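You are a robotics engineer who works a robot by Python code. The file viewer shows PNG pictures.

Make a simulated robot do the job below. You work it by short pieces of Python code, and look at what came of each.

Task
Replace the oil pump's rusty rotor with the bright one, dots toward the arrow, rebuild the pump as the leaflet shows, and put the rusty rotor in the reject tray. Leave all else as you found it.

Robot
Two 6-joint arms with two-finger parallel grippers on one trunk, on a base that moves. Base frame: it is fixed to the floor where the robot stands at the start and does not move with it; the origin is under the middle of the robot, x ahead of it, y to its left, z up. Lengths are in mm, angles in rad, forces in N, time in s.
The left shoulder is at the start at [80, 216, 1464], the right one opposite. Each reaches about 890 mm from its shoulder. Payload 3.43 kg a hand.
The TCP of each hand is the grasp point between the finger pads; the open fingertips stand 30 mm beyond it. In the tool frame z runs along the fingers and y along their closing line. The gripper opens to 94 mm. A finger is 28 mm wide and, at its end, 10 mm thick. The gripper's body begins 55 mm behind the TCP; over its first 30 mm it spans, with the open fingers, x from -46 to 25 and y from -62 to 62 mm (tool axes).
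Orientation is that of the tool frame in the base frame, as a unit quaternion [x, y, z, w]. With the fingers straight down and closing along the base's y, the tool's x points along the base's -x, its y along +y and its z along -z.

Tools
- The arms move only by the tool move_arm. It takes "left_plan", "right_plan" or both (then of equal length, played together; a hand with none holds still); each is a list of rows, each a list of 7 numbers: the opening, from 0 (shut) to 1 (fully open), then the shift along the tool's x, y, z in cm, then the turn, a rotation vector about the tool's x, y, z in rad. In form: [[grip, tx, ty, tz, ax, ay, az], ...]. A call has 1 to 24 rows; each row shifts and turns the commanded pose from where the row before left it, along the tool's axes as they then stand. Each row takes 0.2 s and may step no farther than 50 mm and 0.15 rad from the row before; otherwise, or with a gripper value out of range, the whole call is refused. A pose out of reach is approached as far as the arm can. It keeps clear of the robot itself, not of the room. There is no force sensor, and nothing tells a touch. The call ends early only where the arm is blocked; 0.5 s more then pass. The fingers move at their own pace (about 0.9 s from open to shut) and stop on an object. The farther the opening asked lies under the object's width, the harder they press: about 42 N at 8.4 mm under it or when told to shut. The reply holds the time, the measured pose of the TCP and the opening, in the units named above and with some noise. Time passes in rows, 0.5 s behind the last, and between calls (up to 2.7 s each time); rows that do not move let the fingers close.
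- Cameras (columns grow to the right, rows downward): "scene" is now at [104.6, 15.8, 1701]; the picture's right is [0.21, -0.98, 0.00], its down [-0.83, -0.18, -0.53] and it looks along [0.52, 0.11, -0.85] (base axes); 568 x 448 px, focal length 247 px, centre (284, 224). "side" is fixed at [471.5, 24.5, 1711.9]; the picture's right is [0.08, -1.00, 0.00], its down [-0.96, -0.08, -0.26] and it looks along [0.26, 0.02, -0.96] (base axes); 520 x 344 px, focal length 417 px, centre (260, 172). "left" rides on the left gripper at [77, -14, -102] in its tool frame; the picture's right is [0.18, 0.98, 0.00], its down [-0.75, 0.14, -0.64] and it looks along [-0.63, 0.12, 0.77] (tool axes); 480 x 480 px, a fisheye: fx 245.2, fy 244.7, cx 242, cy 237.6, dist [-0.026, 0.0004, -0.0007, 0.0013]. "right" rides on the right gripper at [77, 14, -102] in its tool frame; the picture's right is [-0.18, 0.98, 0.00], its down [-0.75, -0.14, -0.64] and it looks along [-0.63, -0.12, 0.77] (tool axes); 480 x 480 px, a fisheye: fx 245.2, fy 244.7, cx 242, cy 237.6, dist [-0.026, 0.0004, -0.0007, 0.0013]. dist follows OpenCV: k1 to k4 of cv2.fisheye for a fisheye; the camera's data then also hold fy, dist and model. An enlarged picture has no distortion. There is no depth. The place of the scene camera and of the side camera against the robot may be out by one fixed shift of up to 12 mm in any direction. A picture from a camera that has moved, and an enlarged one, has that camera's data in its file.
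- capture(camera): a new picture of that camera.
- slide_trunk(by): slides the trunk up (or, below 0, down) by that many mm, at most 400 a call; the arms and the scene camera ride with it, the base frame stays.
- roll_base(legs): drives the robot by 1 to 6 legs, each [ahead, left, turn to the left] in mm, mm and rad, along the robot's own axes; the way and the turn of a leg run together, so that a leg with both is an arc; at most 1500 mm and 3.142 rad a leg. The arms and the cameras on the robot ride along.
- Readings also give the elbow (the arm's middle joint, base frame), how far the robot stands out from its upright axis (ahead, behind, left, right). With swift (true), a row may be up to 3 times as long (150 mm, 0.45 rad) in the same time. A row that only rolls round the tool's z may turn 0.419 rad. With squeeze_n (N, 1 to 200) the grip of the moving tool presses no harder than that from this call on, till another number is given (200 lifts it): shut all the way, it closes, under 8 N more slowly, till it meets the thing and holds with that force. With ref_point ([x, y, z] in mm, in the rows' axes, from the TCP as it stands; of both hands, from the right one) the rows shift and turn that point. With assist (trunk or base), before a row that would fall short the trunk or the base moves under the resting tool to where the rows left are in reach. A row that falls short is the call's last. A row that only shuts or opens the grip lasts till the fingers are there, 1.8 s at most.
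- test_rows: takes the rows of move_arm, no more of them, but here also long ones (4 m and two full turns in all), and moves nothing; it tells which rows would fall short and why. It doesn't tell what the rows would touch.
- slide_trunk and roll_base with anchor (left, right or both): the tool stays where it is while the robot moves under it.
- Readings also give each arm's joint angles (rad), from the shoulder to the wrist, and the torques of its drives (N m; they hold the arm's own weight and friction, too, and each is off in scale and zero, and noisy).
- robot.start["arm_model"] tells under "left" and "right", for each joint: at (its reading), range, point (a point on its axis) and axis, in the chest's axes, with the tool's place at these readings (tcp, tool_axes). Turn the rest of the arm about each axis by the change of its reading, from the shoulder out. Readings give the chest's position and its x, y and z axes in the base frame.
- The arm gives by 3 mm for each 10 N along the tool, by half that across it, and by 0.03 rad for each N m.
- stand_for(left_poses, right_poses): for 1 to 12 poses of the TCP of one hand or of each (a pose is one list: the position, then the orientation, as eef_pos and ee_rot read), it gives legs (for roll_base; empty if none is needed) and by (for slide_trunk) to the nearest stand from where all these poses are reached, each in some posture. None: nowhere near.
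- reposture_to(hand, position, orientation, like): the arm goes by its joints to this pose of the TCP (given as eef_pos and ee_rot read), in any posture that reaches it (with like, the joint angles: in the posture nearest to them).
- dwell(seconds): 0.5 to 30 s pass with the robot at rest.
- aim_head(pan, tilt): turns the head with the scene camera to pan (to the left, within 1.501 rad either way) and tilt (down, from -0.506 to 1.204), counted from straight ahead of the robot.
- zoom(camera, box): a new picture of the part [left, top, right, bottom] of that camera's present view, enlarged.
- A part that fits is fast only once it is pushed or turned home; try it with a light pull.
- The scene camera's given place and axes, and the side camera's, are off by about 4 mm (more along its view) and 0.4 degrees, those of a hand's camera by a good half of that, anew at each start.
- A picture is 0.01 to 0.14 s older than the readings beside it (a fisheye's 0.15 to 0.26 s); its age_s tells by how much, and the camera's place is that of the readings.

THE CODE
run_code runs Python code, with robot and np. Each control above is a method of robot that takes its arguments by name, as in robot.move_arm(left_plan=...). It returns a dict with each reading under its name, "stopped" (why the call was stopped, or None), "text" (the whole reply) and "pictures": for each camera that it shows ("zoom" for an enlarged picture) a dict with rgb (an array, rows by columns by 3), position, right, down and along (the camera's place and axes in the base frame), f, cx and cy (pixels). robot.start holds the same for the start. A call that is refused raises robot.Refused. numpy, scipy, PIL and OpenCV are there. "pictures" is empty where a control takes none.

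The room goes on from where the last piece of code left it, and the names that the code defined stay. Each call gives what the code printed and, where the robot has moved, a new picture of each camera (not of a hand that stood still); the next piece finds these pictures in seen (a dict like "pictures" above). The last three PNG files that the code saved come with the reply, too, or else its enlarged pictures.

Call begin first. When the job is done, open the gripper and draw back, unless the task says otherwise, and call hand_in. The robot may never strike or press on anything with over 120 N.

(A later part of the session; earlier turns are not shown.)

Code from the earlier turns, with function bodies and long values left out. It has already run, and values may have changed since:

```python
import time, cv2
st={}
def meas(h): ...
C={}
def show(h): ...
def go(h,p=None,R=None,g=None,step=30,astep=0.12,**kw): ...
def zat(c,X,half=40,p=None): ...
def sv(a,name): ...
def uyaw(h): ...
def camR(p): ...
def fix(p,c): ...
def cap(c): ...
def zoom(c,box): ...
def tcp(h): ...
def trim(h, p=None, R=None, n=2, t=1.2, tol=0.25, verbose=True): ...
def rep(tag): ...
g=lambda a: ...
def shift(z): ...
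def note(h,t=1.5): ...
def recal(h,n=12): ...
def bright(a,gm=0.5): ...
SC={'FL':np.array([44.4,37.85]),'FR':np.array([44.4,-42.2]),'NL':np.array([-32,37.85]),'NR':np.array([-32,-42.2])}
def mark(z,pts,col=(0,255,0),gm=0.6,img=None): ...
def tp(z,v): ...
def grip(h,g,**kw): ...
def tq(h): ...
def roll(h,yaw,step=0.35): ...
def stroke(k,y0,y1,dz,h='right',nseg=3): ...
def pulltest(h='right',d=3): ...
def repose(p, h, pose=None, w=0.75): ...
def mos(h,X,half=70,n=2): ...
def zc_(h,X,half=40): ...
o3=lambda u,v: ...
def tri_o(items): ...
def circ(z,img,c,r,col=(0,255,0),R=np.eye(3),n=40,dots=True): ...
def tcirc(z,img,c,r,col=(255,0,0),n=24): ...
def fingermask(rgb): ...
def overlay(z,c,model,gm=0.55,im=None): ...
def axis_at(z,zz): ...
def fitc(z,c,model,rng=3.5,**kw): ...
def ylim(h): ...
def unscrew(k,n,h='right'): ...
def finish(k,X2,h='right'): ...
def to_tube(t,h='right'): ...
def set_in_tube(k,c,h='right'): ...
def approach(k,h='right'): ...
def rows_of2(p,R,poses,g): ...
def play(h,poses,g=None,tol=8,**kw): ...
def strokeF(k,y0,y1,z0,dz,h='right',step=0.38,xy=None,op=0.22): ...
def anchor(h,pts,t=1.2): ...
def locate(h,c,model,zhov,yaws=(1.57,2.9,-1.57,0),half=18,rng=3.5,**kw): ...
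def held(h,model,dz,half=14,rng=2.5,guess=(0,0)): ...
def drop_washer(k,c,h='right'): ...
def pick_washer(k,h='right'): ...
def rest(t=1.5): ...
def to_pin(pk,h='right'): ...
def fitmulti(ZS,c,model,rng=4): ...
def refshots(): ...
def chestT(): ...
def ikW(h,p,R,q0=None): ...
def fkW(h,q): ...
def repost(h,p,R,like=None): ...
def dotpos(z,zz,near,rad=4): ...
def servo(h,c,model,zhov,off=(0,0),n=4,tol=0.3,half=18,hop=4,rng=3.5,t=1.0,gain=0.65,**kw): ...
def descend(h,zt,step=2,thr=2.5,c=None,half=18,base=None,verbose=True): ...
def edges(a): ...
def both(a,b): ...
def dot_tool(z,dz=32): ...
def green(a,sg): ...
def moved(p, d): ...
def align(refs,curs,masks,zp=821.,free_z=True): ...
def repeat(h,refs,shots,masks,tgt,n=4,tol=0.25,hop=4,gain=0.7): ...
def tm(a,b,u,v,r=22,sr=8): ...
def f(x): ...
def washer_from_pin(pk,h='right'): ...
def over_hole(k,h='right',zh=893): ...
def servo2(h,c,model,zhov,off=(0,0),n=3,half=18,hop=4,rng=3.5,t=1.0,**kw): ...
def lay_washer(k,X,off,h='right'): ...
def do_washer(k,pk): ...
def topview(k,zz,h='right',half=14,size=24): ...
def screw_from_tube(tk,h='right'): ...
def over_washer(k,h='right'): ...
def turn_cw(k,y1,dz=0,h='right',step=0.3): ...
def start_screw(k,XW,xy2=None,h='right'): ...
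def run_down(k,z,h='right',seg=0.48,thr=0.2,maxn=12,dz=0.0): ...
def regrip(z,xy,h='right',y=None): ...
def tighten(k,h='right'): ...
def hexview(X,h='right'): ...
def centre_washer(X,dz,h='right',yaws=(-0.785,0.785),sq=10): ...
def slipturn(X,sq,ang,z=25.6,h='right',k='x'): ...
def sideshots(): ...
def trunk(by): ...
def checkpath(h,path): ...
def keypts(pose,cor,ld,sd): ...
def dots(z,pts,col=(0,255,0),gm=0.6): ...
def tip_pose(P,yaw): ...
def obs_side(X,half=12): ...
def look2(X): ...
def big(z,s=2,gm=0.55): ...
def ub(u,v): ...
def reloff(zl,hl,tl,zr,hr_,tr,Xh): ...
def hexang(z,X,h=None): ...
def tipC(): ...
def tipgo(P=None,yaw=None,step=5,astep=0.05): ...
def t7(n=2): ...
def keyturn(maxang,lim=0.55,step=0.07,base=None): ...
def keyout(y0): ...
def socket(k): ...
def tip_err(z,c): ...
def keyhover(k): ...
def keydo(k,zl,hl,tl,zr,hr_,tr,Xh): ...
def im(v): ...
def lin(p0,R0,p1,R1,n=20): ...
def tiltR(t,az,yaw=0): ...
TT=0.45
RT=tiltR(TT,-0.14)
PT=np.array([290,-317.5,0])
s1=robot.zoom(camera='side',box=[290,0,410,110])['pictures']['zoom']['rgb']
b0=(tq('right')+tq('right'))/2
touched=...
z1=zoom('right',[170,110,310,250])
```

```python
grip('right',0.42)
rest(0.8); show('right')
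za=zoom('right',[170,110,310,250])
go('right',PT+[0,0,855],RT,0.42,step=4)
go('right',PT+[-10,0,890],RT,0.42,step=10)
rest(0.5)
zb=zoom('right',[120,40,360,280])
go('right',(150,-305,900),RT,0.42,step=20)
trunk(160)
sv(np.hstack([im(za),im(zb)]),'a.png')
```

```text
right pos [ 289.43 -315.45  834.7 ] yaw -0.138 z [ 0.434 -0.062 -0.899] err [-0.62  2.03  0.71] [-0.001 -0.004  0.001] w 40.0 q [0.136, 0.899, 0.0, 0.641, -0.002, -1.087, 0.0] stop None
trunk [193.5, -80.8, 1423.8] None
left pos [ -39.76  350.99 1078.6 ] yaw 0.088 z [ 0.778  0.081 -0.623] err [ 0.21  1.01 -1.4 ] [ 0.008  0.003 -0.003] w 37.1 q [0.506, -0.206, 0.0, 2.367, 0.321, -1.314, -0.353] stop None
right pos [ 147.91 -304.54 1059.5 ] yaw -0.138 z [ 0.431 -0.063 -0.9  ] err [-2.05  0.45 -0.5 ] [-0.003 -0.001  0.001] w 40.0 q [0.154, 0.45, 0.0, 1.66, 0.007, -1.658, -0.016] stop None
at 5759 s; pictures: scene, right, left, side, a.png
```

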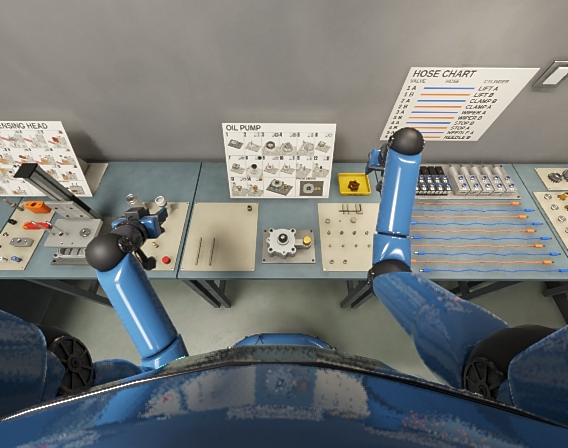

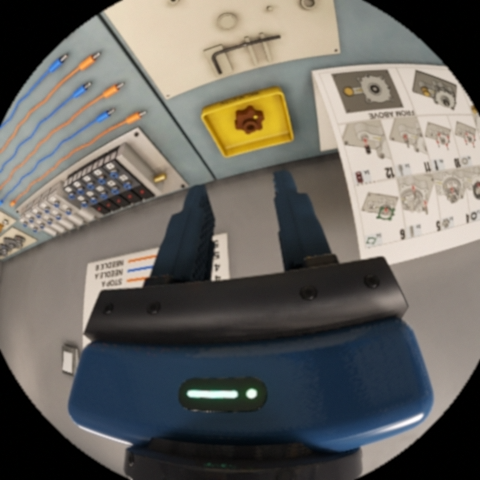

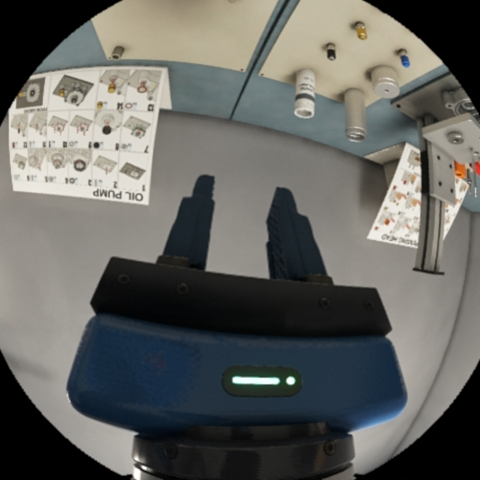

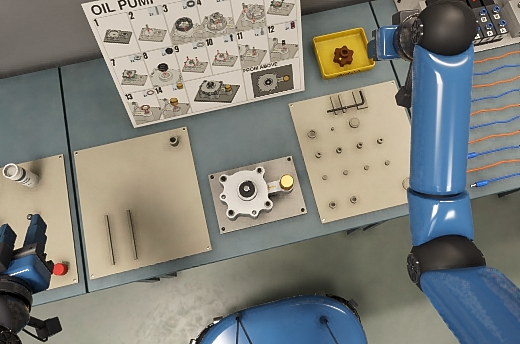

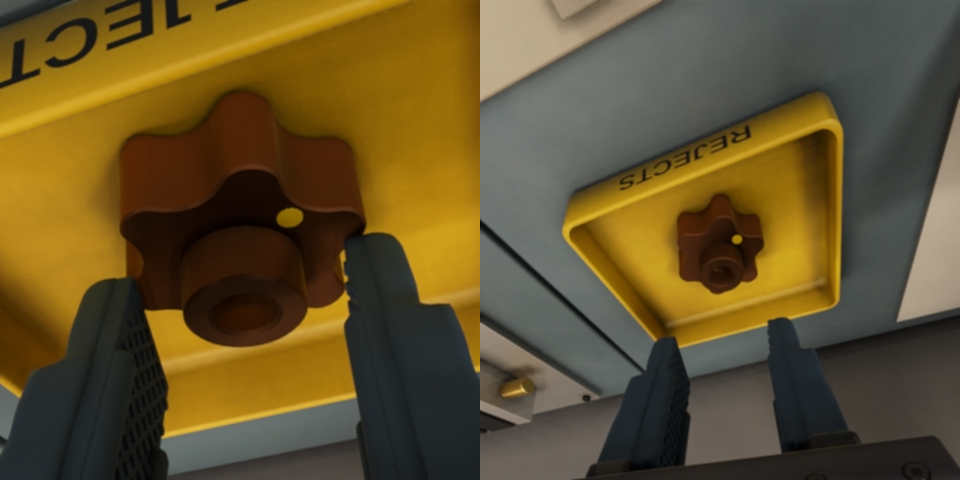

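```python
p1=(np.array([0,-150,985.]),tiltR(0.3,0.3))
p2=(np.array([10,-5,935.]),tiltR(0.15,0.5))
checkpath('right',lin(*C['right'],*p1)+lin(*p1,*p2))
go('right',*p1,1.0,step=25,astep=0.08)
go('right',*p2,1.0,step=15,astep=0.08)
rest(0.8); show('right')
z1=zat('right',(5,-5,840),half=70)
zs=[zat('right',(SC[k][0],SC[k][1],839),half=22) for k in ['FL','FR','NL','NR']]
sv(np.hstack([cv2.resize(im(z1),(960,960),interpolation=cv2.INTER_CUBIC),np.vstack([np.hstack([im(zs[0]),im(zs[1])]),np.hstack([im(zs[2]),im(zs[3])])])]),'a.png')
```

```text
right path ok True margin 0.25 [-0.46  0.27  0.    1.59  0.01 -1.71 -0.04]
right pos [  7.83  -6.32 935.1 ] yaw 0.504 z [ 0.139  0.073 -0.988] err [-2.22 -1.3   0.05] [ 0.002 -0.009  0.003] w 94.0 q [-0.464, 0.255, 0.0, 1.607, 0.003, -1.705, -0.038] stop None
at 5765 s; pictures: scene, right, side, a.png
```

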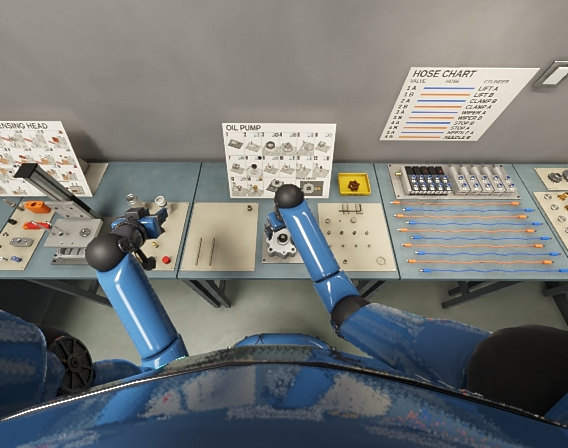

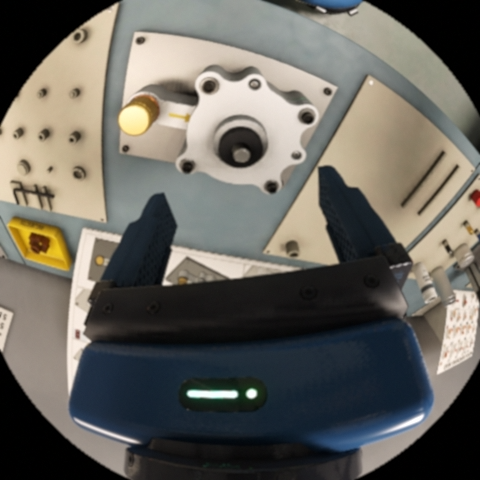

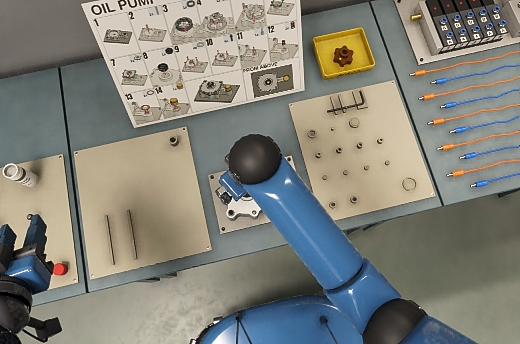

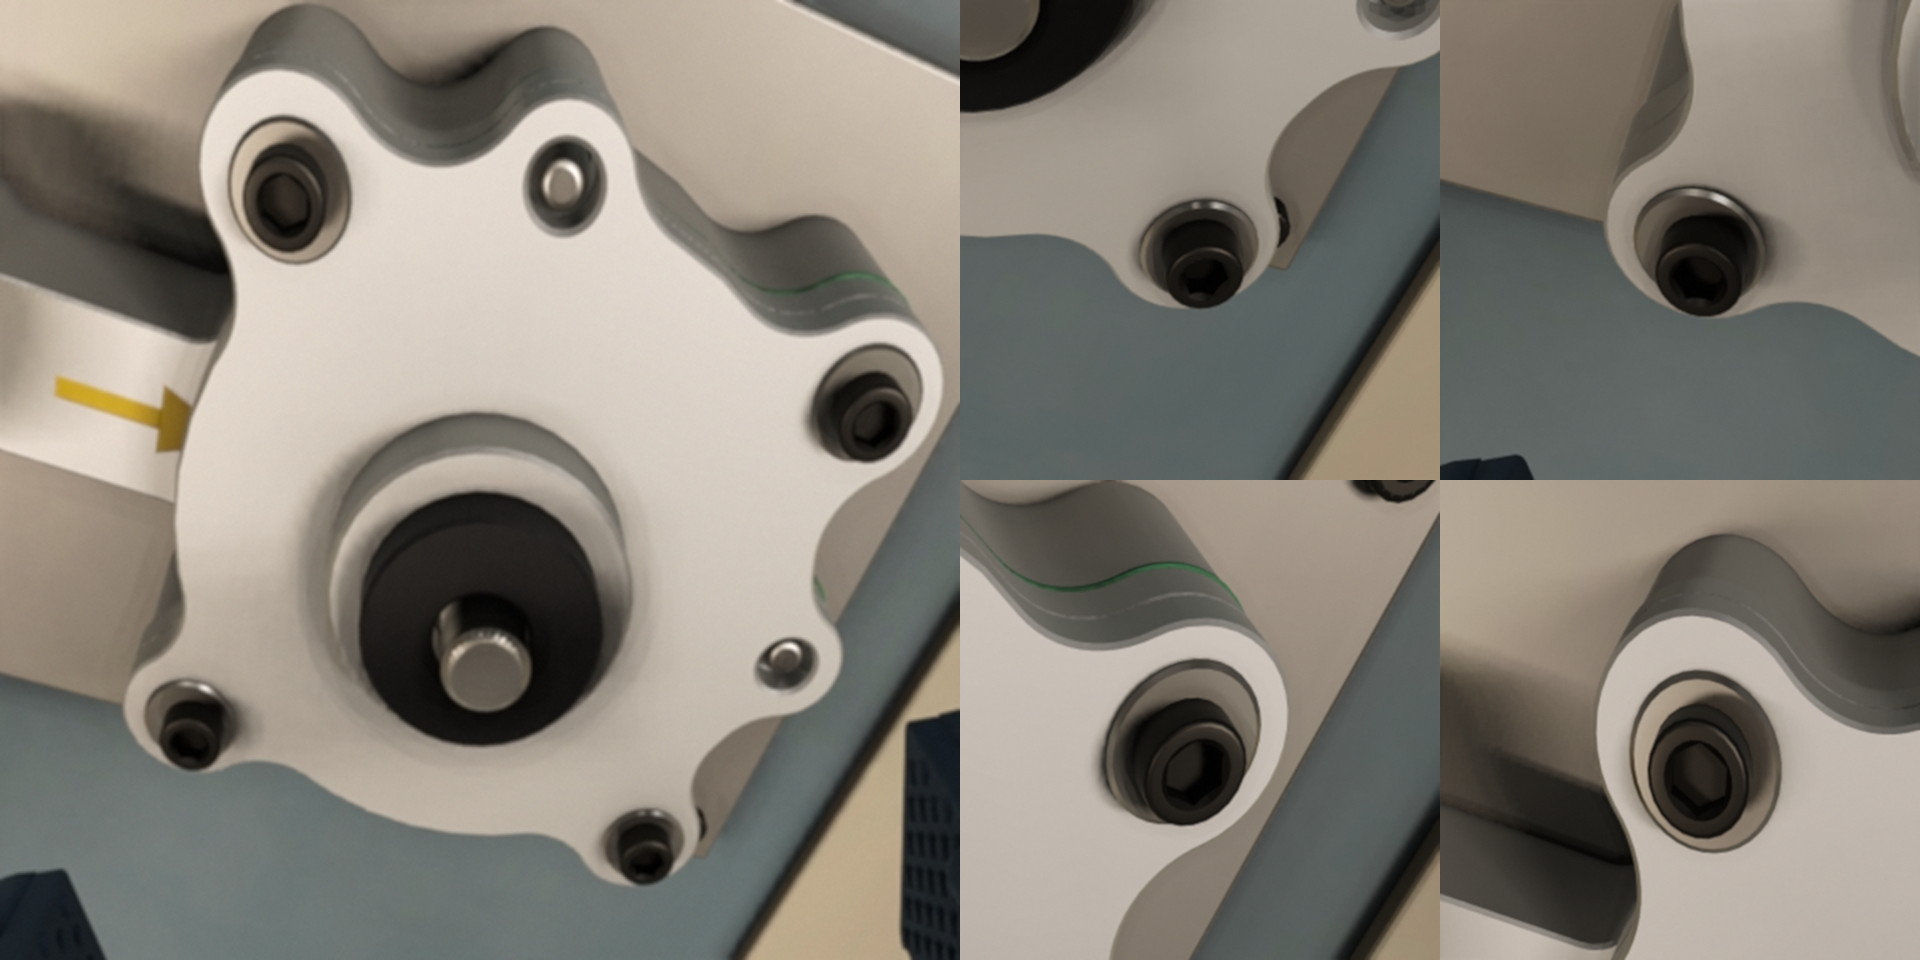

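```python
p3=(np.array([-20,-180,1000.]),tiltR(0.45,0.0))
p4=(np.array([-60,-350,1070.]),tiltR(0.9,-0.1))
checkpath('right',lin(*C['right'],*p3)+lin(*p3,*p4))
go('right',(5,-20,975),tiltR(0.25,0.5),1.0,step=15,astep=0.08)
go('right',*p3,1.0,step=25,astep=0.08)
go('right',*p4,1.0,step=25,astep=0.08)
grip('left',1.0)
rest(1.0); show('right'); show('left')
a=robot.start['pictures']['side']['rgb']; b=robot.capture(camera='side')['pictures']['side']['rgb']
up=lambda x: cv2.resize(x,(936,619),interpolation=cv2.INTER_CUBIC)
sv(np.hstack([up(a),up(b)]),'a.png')
df=np.abs(cv2.GaussianBlur(a,(3,3),0).astype(int)-cv2.GaussianBlur(b,(3,3),0).astype(int)).max(2)
sv(up(np.dstack([np.clip(df*4,0,255).astype(np.uint8)]*3)),'b.png')
```

```text
right path ok True margin 0.18 [ 0.53 -0.27  0.    2.39  0.35 -1.28 -0.39]
right pos [ -61.24 -349.   1069.8 ] yaw -0.092 z [ 0.784 -0.078 -0.615] err [-1.21  1.02 -0.22] [-0.004 -0.007  0.004] w 94.0 q [0.545, -0.281, 0.0, 2.388, 0.367, -1.272, -0.405] stop None
left pos [ -41.27  350.22 1076.5 ] yaw 0.087 z [ 0.783  0.08  -0.617] err [-1.3   0.24 -3.5 ] [ 0.008 -0.005 -0.005] w 93.9 q [0.511, -0.213, 0.0, 2.365, 0.328, -1.304, -0.358] stop None
at 5772 s; pictures: scene, right, left, side, a.png, b.png
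```

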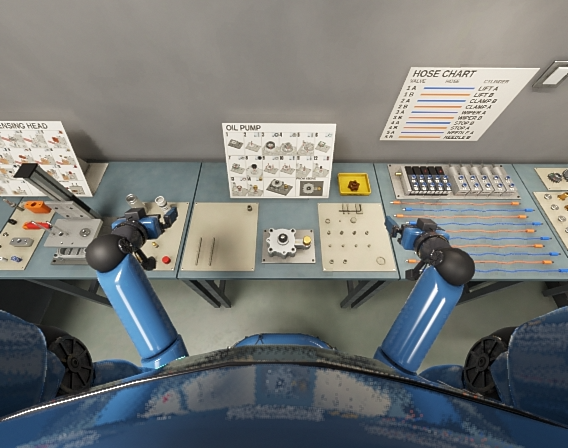

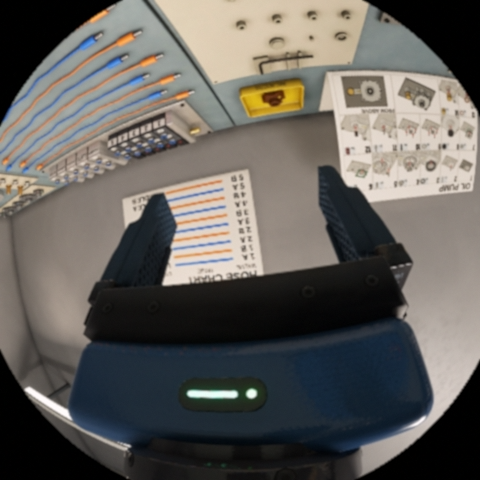

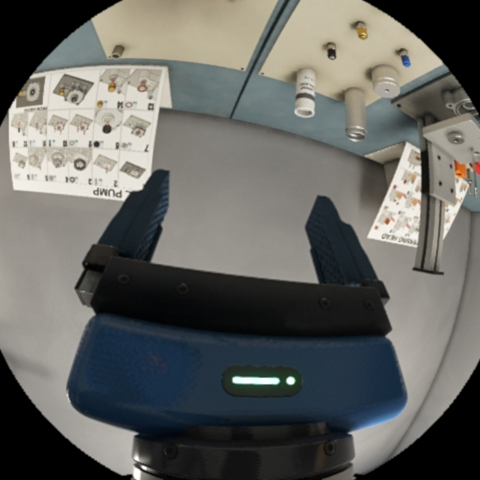

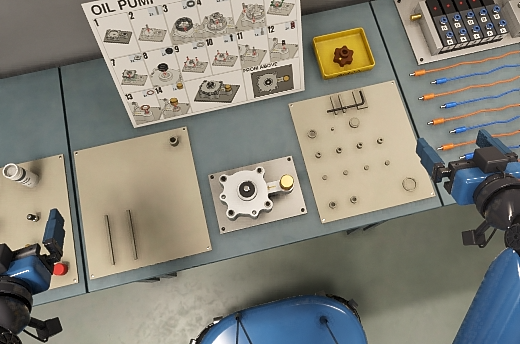

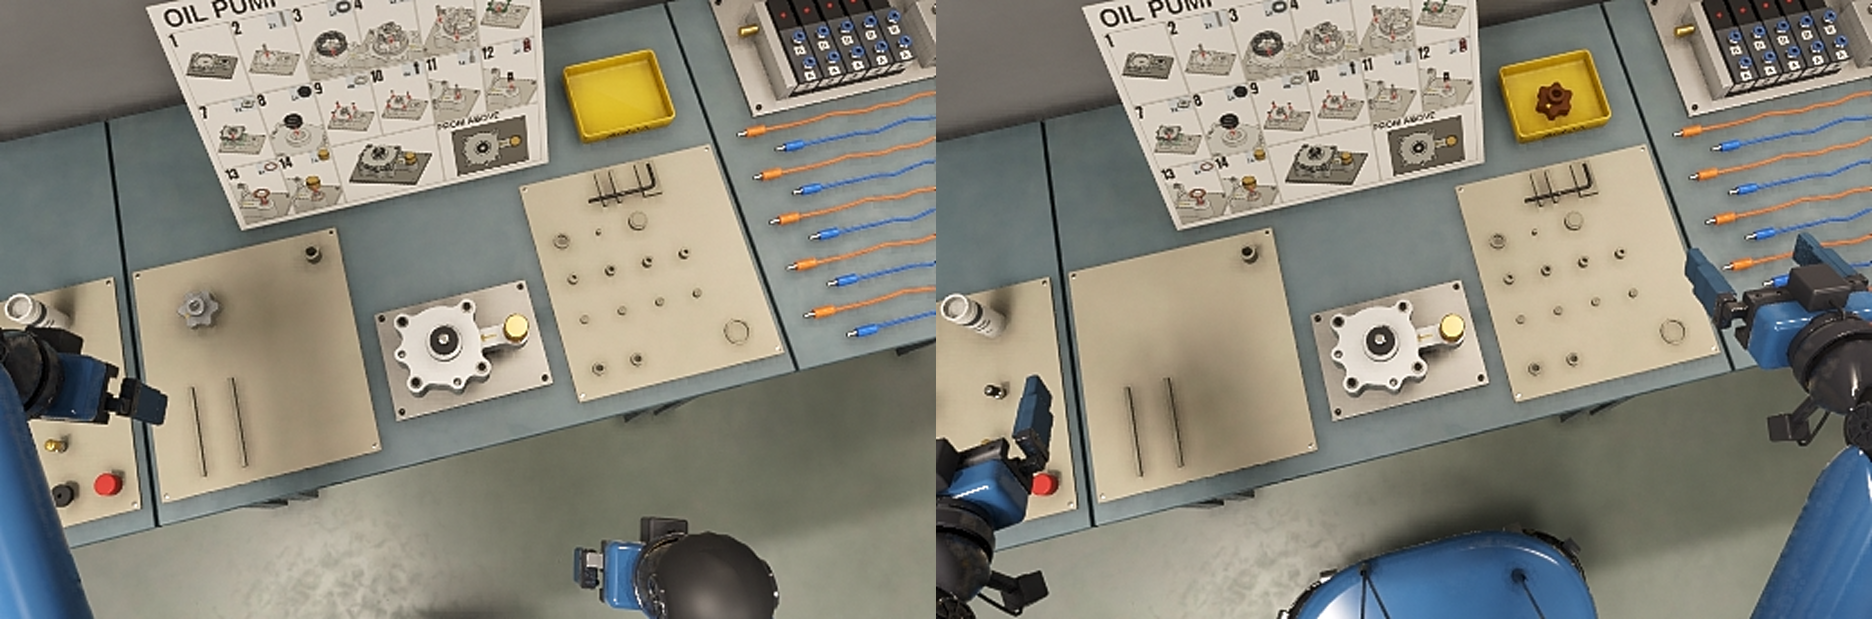

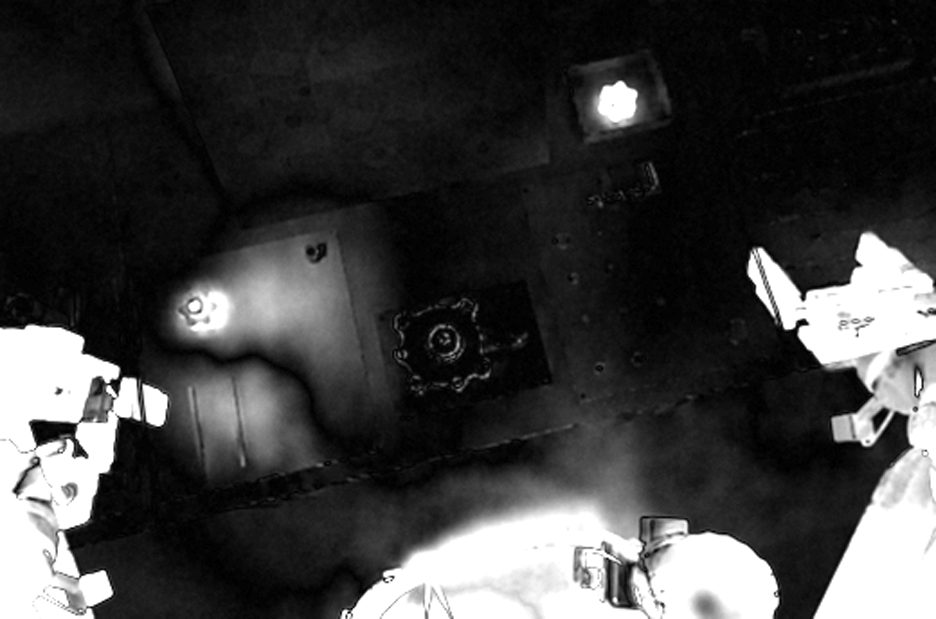

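Request:
hand_in()

```text
Handed in.
```

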